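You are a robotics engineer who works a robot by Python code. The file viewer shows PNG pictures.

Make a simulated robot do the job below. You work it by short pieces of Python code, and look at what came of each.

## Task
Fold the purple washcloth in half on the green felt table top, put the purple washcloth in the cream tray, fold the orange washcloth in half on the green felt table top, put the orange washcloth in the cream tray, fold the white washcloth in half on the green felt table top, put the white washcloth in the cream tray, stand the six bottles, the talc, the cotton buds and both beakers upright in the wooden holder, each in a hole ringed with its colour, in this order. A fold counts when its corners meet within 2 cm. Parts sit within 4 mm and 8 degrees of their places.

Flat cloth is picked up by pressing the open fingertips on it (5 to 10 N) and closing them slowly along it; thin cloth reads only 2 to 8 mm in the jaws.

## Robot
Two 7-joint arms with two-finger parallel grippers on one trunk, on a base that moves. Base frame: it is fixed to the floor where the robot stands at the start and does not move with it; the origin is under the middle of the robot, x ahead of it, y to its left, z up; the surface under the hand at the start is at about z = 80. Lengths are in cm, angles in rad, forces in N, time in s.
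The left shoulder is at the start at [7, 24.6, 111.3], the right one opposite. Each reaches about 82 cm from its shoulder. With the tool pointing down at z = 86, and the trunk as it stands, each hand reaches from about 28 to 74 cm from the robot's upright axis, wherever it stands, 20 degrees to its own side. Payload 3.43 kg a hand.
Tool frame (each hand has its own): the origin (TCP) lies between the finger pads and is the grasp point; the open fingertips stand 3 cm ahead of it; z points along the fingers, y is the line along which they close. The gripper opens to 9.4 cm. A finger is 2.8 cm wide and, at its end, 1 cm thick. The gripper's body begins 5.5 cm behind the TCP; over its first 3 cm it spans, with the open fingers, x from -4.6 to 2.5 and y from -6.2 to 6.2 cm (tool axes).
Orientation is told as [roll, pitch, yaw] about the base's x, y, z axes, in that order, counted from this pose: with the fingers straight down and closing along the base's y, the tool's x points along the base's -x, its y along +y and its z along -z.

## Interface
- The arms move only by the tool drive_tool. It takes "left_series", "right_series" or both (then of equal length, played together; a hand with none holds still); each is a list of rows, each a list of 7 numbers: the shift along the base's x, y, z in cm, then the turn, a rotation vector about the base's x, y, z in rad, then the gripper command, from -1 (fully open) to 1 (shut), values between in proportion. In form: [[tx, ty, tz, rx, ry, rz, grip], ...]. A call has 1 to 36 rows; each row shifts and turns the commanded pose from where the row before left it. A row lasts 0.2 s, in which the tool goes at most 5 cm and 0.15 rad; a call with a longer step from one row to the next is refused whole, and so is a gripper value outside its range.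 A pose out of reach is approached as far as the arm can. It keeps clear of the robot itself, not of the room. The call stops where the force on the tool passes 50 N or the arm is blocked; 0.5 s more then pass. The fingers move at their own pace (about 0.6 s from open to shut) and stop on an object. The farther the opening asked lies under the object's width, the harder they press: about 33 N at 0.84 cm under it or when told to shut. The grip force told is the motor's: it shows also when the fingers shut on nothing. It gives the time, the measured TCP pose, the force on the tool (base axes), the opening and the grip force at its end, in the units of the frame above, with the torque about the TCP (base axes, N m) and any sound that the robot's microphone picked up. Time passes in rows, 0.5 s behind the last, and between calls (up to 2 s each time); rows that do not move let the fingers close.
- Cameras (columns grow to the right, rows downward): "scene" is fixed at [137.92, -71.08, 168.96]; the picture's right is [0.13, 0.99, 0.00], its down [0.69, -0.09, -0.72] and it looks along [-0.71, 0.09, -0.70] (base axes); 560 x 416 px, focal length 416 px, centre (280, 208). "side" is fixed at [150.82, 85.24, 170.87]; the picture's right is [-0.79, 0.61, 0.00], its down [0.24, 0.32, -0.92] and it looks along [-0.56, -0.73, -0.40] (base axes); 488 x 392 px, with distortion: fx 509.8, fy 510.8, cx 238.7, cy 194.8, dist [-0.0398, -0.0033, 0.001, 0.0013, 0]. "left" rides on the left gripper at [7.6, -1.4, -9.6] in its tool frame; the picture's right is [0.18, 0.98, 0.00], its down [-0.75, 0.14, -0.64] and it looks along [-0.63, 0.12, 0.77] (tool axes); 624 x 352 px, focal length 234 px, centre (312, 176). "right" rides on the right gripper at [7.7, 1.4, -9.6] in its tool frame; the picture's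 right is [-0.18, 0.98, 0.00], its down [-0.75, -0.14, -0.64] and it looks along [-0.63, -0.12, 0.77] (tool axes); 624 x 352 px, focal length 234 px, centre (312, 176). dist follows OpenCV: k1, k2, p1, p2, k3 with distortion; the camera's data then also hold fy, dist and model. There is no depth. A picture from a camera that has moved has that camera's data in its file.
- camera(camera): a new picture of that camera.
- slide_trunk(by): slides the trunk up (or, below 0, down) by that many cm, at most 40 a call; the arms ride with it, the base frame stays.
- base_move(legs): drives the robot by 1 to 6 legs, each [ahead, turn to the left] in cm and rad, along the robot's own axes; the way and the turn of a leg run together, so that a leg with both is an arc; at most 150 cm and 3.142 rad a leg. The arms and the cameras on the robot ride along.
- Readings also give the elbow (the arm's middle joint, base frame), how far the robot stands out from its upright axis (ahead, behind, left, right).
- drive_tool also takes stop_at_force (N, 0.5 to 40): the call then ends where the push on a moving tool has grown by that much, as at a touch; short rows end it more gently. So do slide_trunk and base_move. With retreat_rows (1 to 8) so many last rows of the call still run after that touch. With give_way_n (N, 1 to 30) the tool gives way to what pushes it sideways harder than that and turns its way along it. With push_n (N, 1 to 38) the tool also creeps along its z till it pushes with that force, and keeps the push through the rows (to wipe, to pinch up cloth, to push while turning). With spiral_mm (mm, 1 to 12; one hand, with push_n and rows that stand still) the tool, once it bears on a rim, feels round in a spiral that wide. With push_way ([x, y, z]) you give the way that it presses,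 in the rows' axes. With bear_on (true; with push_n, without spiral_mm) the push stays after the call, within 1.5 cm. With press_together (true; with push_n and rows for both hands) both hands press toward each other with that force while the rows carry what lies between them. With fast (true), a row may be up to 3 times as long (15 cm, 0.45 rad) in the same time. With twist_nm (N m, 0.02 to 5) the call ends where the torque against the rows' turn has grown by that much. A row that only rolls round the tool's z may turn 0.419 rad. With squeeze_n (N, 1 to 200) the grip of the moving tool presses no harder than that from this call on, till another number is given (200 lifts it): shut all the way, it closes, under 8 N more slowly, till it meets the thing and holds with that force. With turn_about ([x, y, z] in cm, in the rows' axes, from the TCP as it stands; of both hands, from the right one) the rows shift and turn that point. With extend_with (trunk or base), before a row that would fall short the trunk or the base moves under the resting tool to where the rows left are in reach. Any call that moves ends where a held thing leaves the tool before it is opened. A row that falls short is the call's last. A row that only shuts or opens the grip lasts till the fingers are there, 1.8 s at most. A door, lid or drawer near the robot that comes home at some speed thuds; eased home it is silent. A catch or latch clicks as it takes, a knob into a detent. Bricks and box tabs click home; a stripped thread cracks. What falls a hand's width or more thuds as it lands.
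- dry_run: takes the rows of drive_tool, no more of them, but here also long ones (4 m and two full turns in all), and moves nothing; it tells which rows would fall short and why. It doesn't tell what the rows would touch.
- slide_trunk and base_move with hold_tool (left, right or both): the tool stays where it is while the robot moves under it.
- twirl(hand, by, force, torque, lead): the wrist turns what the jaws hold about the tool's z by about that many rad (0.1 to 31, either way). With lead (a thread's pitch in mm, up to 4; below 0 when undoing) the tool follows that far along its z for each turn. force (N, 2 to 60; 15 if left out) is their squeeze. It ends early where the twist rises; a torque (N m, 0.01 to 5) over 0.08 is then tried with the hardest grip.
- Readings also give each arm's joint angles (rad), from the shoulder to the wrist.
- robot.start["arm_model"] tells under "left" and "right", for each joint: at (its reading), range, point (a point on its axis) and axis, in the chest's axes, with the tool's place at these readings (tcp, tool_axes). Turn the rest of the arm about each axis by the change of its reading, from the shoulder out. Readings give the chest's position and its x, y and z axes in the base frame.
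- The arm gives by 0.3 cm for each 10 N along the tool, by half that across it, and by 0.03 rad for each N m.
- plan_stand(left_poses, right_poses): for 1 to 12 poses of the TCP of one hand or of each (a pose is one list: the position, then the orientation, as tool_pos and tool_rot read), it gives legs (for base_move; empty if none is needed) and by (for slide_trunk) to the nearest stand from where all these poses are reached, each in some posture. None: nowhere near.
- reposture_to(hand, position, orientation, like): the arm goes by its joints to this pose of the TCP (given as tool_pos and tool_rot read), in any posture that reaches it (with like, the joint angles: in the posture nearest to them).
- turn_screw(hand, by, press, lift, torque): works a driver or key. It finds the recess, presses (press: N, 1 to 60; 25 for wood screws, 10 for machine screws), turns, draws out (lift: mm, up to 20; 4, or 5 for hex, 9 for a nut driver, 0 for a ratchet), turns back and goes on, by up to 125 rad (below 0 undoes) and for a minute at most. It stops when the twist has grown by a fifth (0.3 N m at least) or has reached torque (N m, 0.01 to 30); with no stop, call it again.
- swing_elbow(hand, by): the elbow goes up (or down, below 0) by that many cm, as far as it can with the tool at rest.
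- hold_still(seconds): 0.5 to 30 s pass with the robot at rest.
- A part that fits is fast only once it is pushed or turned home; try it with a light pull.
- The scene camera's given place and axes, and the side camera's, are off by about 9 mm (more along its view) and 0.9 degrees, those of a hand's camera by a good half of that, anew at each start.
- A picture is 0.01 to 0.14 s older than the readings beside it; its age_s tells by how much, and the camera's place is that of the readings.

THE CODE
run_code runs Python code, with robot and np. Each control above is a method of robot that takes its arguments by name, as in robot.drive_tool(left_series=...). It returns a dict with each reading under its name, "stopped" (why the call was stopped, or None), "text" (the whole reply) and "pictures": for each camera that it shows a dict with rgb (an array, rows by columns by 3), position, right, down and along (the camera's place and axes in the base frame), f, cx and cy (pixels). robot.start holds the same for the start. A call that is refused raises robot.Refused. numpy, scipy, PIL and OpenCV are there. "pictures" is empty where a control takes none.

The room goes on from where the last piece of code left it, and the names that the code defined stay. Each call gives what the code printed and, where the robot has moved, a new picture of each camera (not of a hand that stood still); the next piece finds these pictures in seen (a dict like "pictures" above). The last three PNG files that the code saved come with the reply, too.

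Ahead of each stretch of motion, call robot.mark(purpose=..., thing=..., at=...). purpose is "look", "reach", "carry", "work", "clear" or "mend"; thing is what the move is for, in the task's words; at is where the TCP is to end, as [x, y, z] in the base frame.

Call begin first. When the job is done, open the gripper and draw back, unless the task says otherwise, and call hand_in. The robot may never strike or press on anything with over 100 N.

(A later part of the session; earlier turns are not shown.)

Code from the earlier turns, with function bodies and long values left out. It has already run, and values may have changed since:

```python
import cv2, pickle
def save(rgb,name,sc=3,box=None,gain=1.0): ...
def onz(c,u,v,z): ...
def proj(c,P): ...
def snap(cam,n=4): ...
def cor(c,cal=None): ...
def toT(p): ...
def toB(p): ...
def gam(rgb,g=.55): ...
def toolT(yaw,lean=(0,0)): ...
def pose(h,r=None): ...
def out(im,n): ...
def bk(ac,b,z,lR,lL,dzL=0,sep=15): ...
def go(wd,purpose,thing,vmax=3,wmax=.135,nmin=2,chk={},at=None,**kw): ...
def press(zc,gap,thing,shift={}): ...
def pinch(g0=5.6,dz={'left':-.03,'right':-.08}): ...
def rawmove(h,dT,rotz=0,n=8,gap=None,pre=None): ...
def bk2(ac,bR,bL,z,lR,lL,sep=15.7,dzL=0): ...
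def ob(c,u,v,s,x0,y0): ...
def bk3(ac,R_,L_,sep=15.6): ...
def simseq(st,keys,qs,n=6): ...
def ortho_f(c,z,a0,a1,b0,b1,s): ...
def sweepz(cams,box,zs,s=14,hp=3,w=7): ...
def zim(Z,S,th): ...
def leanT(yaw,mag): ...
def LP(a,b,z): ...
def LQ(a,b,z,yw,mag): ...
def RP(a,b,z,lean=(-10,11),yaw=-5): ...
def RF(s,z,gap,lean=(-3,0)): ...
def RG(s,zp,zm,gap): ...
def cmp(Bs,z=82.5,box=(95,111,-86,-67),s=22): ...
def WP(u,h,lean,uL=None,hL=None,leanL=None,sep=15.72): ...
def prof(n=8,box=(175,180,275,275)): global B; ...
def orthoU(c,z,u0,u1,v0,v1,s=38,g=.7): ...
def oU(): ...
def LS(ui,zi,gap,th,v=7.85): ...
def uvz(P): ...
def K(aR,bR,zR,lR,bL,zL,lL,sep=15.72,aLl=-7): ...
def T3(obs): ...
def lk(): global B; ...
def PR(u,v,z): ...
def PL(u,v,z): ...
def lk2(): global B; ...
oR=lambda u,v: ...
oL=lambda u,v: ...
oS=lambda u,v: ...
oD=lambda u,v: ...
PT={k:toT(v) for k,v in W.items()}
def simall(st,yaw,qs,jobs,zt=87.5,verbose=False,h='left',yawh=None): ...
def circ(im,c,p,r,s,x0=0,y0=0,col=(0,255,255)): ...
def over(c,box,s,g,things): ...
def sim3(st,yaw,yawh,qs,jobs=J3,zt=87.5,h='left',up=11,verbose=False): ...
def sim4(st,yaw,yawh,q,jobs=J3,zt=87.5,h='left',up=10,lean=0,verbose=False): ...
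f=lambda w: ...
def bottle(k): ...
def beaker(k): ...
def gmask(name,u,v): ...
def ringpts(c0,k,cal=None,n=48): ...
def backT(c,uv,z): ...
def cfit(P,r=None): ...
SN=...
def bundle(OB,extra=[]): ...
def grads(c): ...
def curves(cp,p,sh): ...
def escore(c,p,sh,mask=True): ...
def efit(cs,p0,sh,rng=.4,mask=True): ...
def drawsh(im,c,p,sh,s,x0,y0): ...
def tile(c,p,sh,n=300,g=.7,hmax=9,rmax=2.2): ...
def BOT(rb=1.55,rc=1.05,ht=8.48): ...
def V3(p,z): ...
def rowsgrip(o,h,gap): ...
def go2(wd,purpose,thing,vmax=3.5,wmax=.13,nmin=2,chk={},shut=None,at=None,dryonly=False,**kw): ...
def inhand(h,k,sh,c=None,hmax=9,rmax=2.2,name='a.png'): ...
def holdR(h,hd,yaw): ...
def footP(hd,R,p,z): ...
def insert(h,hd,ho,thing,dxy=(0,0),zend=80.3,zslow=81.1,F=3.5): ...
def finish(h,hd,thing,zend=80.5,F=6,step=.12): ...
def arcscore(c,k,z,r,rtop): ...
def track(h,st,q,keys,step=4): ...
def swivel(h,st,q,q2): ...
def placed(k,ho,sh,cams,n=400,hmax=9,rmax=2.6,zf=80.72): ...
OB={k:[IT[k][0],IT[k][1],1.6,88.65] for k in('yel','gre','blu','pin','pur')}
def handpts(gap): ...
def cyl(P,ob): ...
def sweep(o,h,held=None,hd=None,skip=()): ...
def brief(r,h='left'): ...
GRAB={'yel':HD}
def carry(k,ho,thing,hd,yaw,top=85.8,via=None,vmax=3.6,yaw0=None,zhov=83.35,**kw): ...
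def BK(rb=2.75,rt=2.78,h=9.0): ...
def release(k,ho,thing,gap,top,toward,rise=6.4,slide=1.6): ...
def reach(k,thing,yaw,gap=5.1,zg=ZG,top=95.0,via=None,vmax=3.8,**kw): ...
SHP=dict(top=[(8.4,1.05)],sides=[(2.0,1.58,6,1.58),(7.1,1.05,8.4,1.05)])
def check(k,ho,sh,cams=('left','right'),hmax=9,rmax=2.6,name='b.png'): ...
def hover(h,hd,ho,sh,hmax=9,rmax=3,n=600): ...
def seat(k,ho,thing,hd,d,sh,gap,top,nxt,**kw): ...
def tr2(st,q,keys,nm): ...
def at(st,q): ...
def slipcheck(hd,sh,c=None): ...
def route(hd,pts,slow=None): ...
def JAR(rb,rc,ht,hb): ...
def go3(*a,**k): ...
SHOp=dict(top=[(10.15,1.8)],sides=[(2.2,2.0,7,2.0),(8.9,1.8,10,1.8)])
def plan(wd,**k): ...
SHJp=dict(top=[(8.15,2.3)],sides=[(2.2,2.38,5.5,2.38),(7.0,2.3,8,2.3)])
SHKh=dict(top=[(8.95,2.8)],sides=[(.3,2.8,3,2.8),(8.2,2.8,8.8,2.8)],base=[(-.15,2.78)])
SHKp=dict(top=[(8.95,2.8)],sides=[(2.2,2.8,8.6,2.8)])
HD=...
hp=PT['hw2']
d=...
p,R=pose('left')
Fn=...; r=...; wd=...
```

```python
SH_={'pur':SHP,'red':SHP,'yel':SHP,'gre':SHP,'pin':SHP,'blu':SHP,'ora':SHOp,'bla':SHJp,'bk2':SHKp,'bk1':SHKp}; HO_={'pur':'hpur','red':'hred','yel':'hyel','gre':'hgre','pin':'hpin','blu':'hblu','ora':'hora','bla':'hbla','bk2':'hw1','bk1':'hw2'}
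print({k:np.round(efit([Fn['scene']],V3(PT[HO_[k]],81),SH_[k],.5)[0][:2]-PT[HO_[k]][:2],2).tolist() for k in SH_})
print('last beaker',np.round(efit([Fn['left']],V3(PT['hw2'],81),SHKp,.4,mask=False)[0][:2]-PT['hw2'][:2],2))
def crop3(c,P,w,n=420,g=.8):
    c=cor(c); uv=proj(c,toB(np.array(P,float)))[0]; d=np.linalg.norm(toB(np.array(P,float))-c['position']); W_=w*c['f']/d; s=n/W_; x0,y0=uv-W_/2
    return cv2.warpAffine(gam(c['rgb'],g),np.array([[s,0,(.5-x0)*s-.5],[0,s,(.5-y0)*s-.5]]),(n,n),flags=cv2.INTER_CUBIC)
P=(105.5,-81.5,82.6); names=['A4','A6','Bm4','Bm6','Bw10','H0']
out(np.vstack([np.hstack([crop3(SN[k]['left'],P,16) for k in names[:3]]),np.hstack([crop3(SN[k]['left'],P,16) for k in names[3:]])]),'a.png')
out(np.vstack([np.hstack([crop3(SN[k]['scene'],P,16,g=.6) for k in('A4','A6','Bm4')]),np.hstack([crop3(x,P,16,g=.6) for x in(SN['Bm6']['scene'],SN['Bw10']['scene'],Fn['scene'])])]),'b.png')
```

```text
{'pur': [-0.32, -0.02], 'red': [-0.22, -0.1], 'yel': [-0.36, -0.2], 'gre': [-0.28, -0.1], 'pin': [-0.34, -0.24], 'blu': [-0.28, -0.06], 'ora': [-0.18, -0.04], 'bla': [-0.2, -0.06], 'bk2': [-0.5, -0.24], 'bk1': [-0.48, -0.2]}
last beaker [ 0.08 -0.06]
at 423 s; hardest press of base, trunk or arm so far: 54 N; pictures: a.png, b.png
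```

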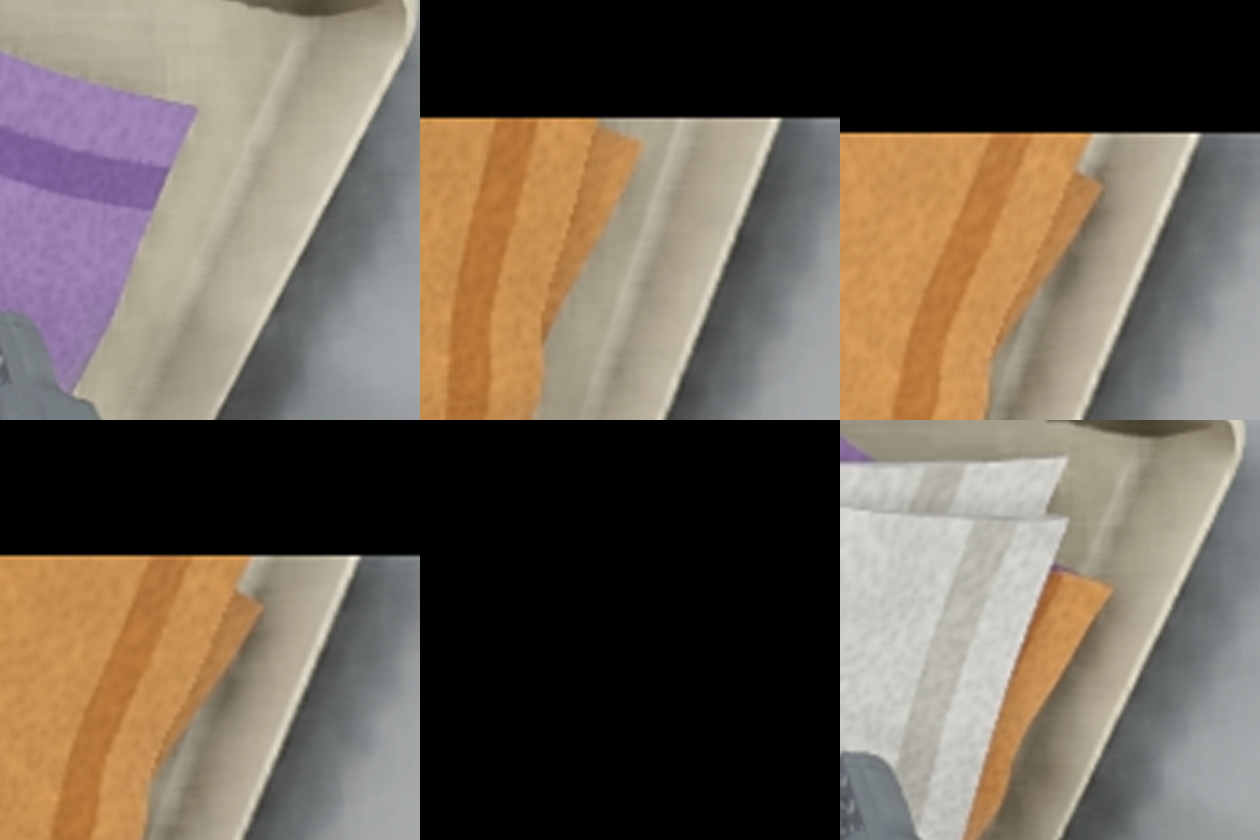

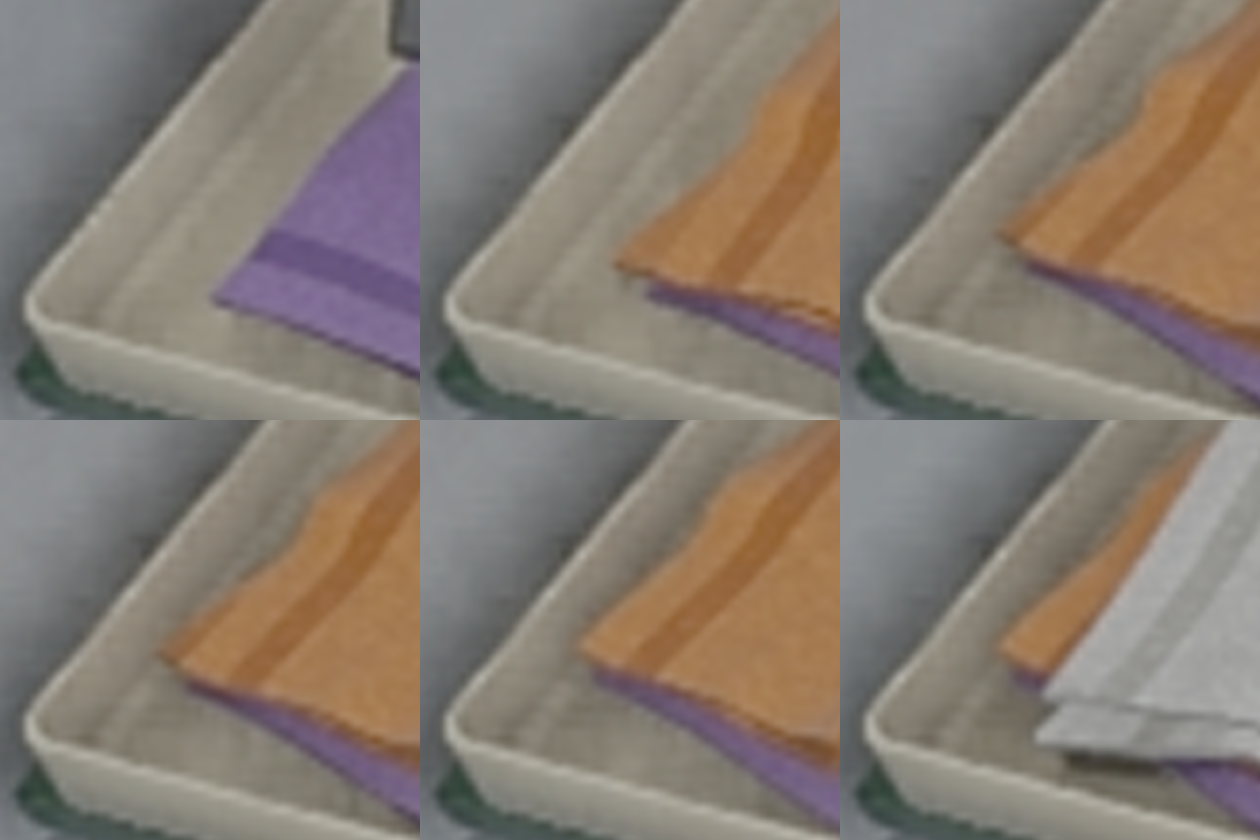

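```python
def big(c,P,w,n=620,g=.8):
    c=cor(c); uv=proj(c,toB(np.array(P,float)))[0]; d=np.linalg.norm(toB(np.array(P,float))-c['position']); W_=w*c['f']/d; s=n/W_; x0,y0=uv-W_/2
    return cv2.warpAffine(gam(c['rgb'],g),np.array([[s,0,(.5-x0)*s-.5],[0,s,(.5-y0)*s-.5]]),(n,n),flags=cv2.INTER_CUBIC),(c,s,x0,y0)
P=(106,-82.3,82.6); L1=[big(SN['Bm6']['left'],P,9),big(SN['H0']['left'],P,9)]; L2=[big(SN['Bm6']['scene'],P,9,g=.6),big(Fn['scene'],P,9,g=.6)]
out(np.vstack([np.hstack([x[0] for x in L1]),np.hstack([x[0] for x in L2])]),'a.png')
L3=[big(SN[k]['scene'],P,9,n=400,g=.6) for k in('A7','Bm7','Bm11','A8','Bw2','Bw10')]
out(np.vstack([np.hstack([x[0] for x in L3[:3]]),np.hstack([x[0] for x in L3[3:]])]),'b.png')
out(np.hstack([big(SN[k]['side'],P,14,n=420,g=.6)[0] for k in('Bm6','Bw2')]+[big(Fn['side'],P,14,n=420,g=.6)[0]]),'c.png')
```

```text
at 423 s; hardest press of base, trunk or arm so far: 54 N; pictures: a.png, b.png, c.png
```

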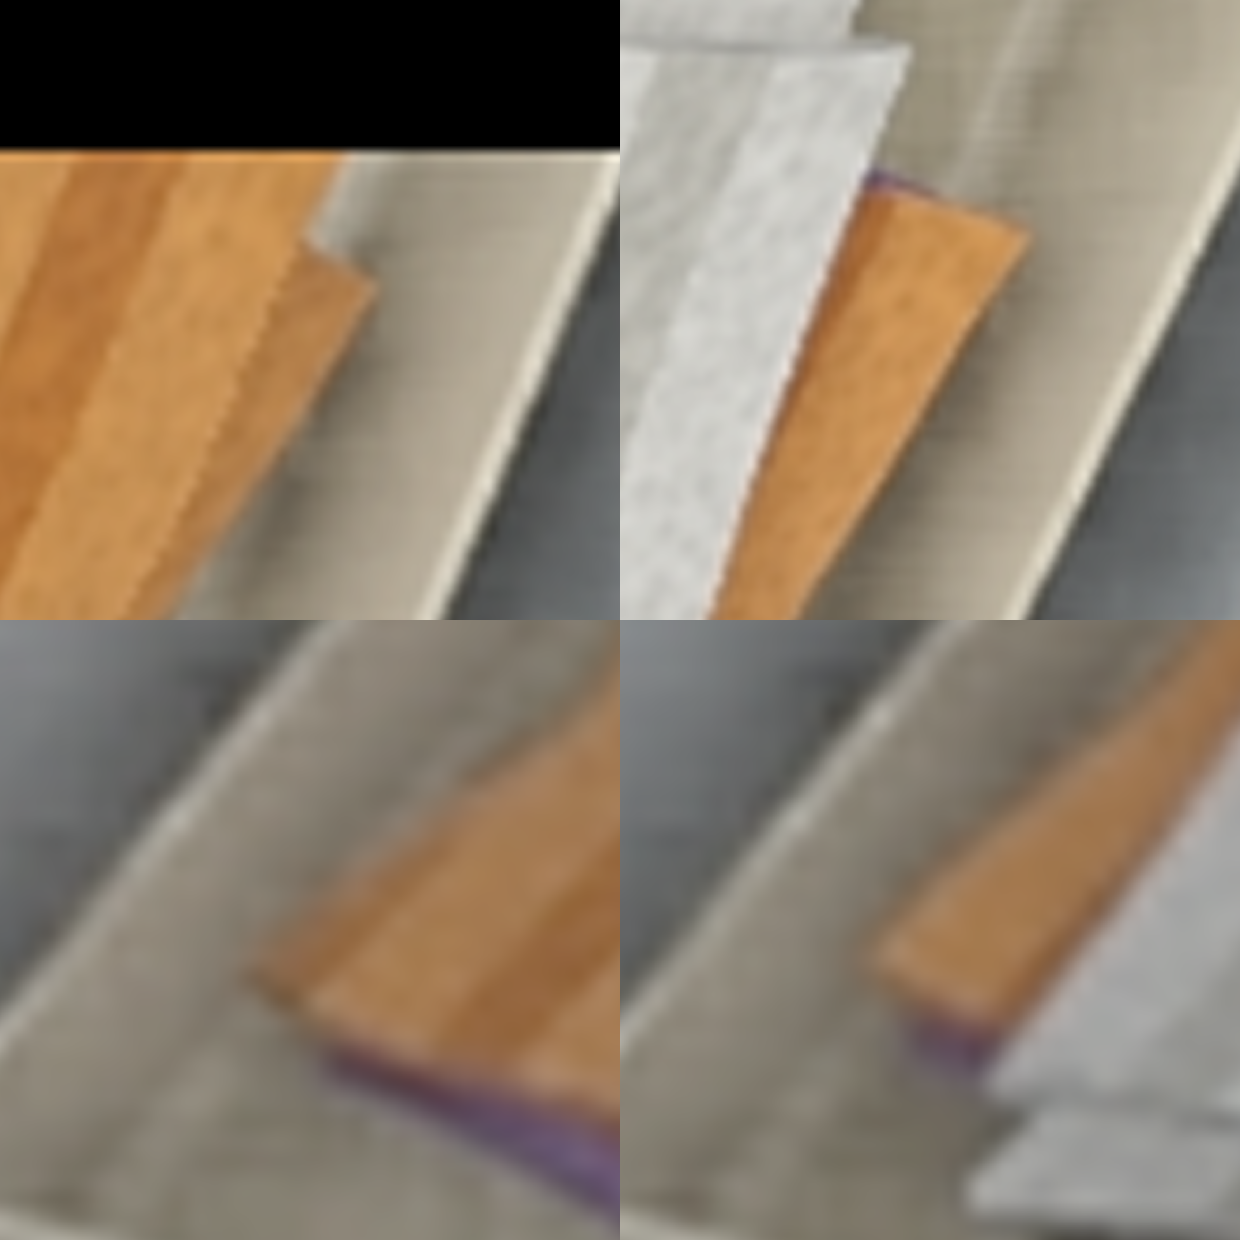

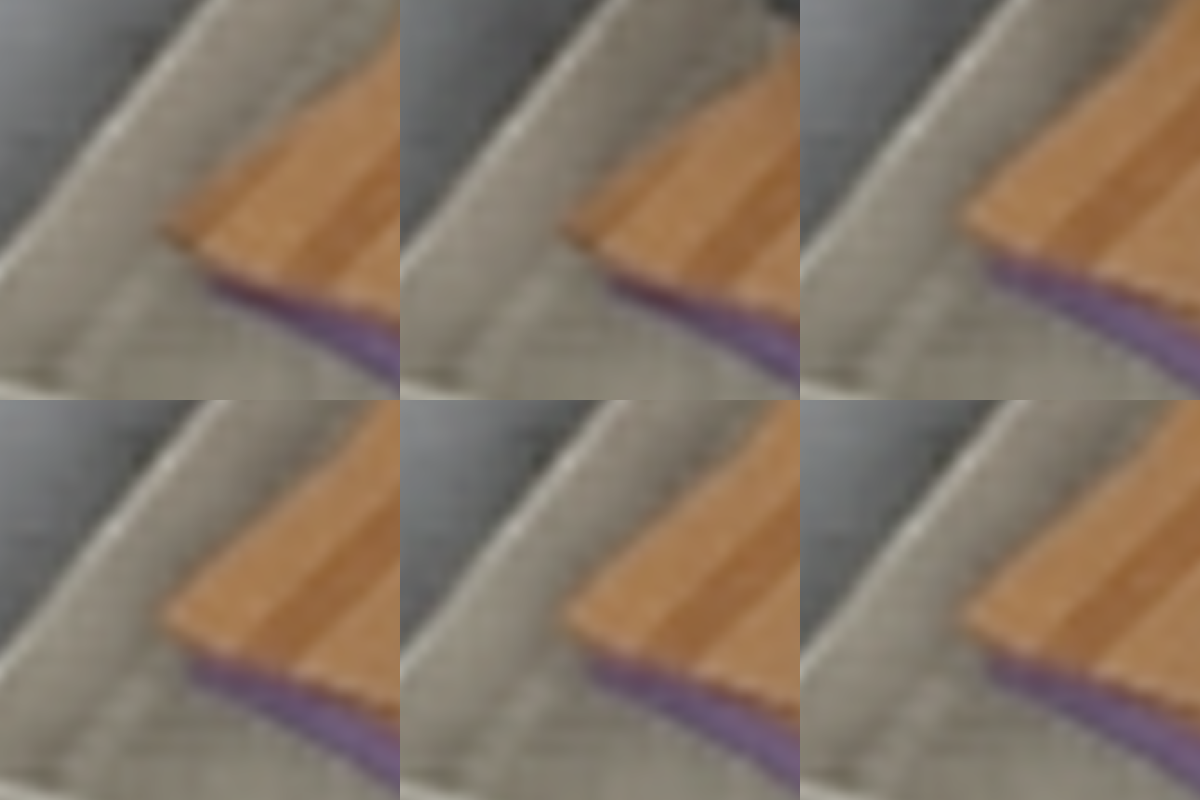

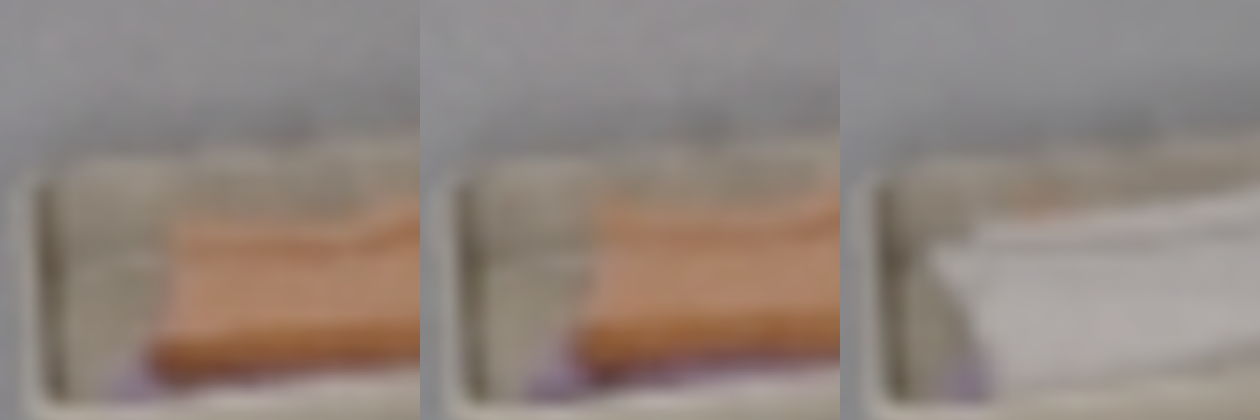

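```python
def o2(L,u,v): c,s,x0,y0=L[1]; return (c,x0+(u+.5)/s-.5,y0+(v+.5)/s-.5)
print('bottom (Bm6)',T3([o2(L1[0],379,290),o2(L2[0],243,978-620)]))
print('top now',T3([o2(L1[1],1033-620,237),o2(L2[1],872-620,962-620)]))
for z in(81.5,82,82.5,83,83.5):
    print(z,'bottom: left',np.round(toT(onz(*o2(L1[0],379,290),z)),2)[:2],'scene',np.round(toT(onz(*o2(L2[0],243,358),z+.22)),2)[:2],'| top: left',np.round(toT(onz(*o2(L1[1],413,237),z)),2)[:2],'scene',np.round(toT(onz(*o2(L2[1],252,342),z+.22)),2)[:2])
# check of the scene's bias on a point seen by both: white far corners and the tray rim corner
print('white far top',T3([ob(SN['H0']['left'],831,861-640,4,220,0),ob(Fn['scene'],157,466,5,55,185)]))
Ls=big(Fn['side'],P,14,n=420,g=.6); print('top via side',T3([o2(L1[1],413,237),o2(Ls,1020-840,203)]))
```

```text
bottom (Bm6) (array([106.43, -83.47,  81.98]), [array([-0.7, -0.2]), array([-0.2, -0.2])])
top now (array([107.14, -82.12,  83.7 ]), [array([-0.5, -0.3]), array([-0.1, -0.2])])
81.5 bottom: left [106.5  -83.98] scene [106.32 -83.58] | top: left [106.87 -84.39] scene [106.06 -83.62]
82 bottom: left [106.43 -83.55] scene [106.6  -83.18] | top: left [106.93 -83.89] scene [106.34 -83.23]
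82.5 bottom: left [106.37 -83.12] scene [106.88 -82.78] | top: left [106.99 -83.39] scene [106.63 -82.83]
83 bottom: left [106.3  -82.69] scene [107.16 -82.38] | top: left [107.04 -82.89] scene [106.91 -82.43]
83.5 bottom: left [106.24 -82.26] scene [107.44 -81.99] | top: left [107.1  -82.39] scene [107.19 -82.03]
white far top (array([108.78, -78.94,  84.2 ]), [array([-1. , -0.4]), array([-0.3, -0.3])])
top via side (array([107.07, -82.94,  82.94]), [array([ 0.1, -0.3]), array([ 0.1, -0. ])])
at 423 s; hardest press of base, trunk or arm so far: 54 N; pictures: none, as the robot has not moved
```

Request:
hand_in()

```text
Handed in.
```

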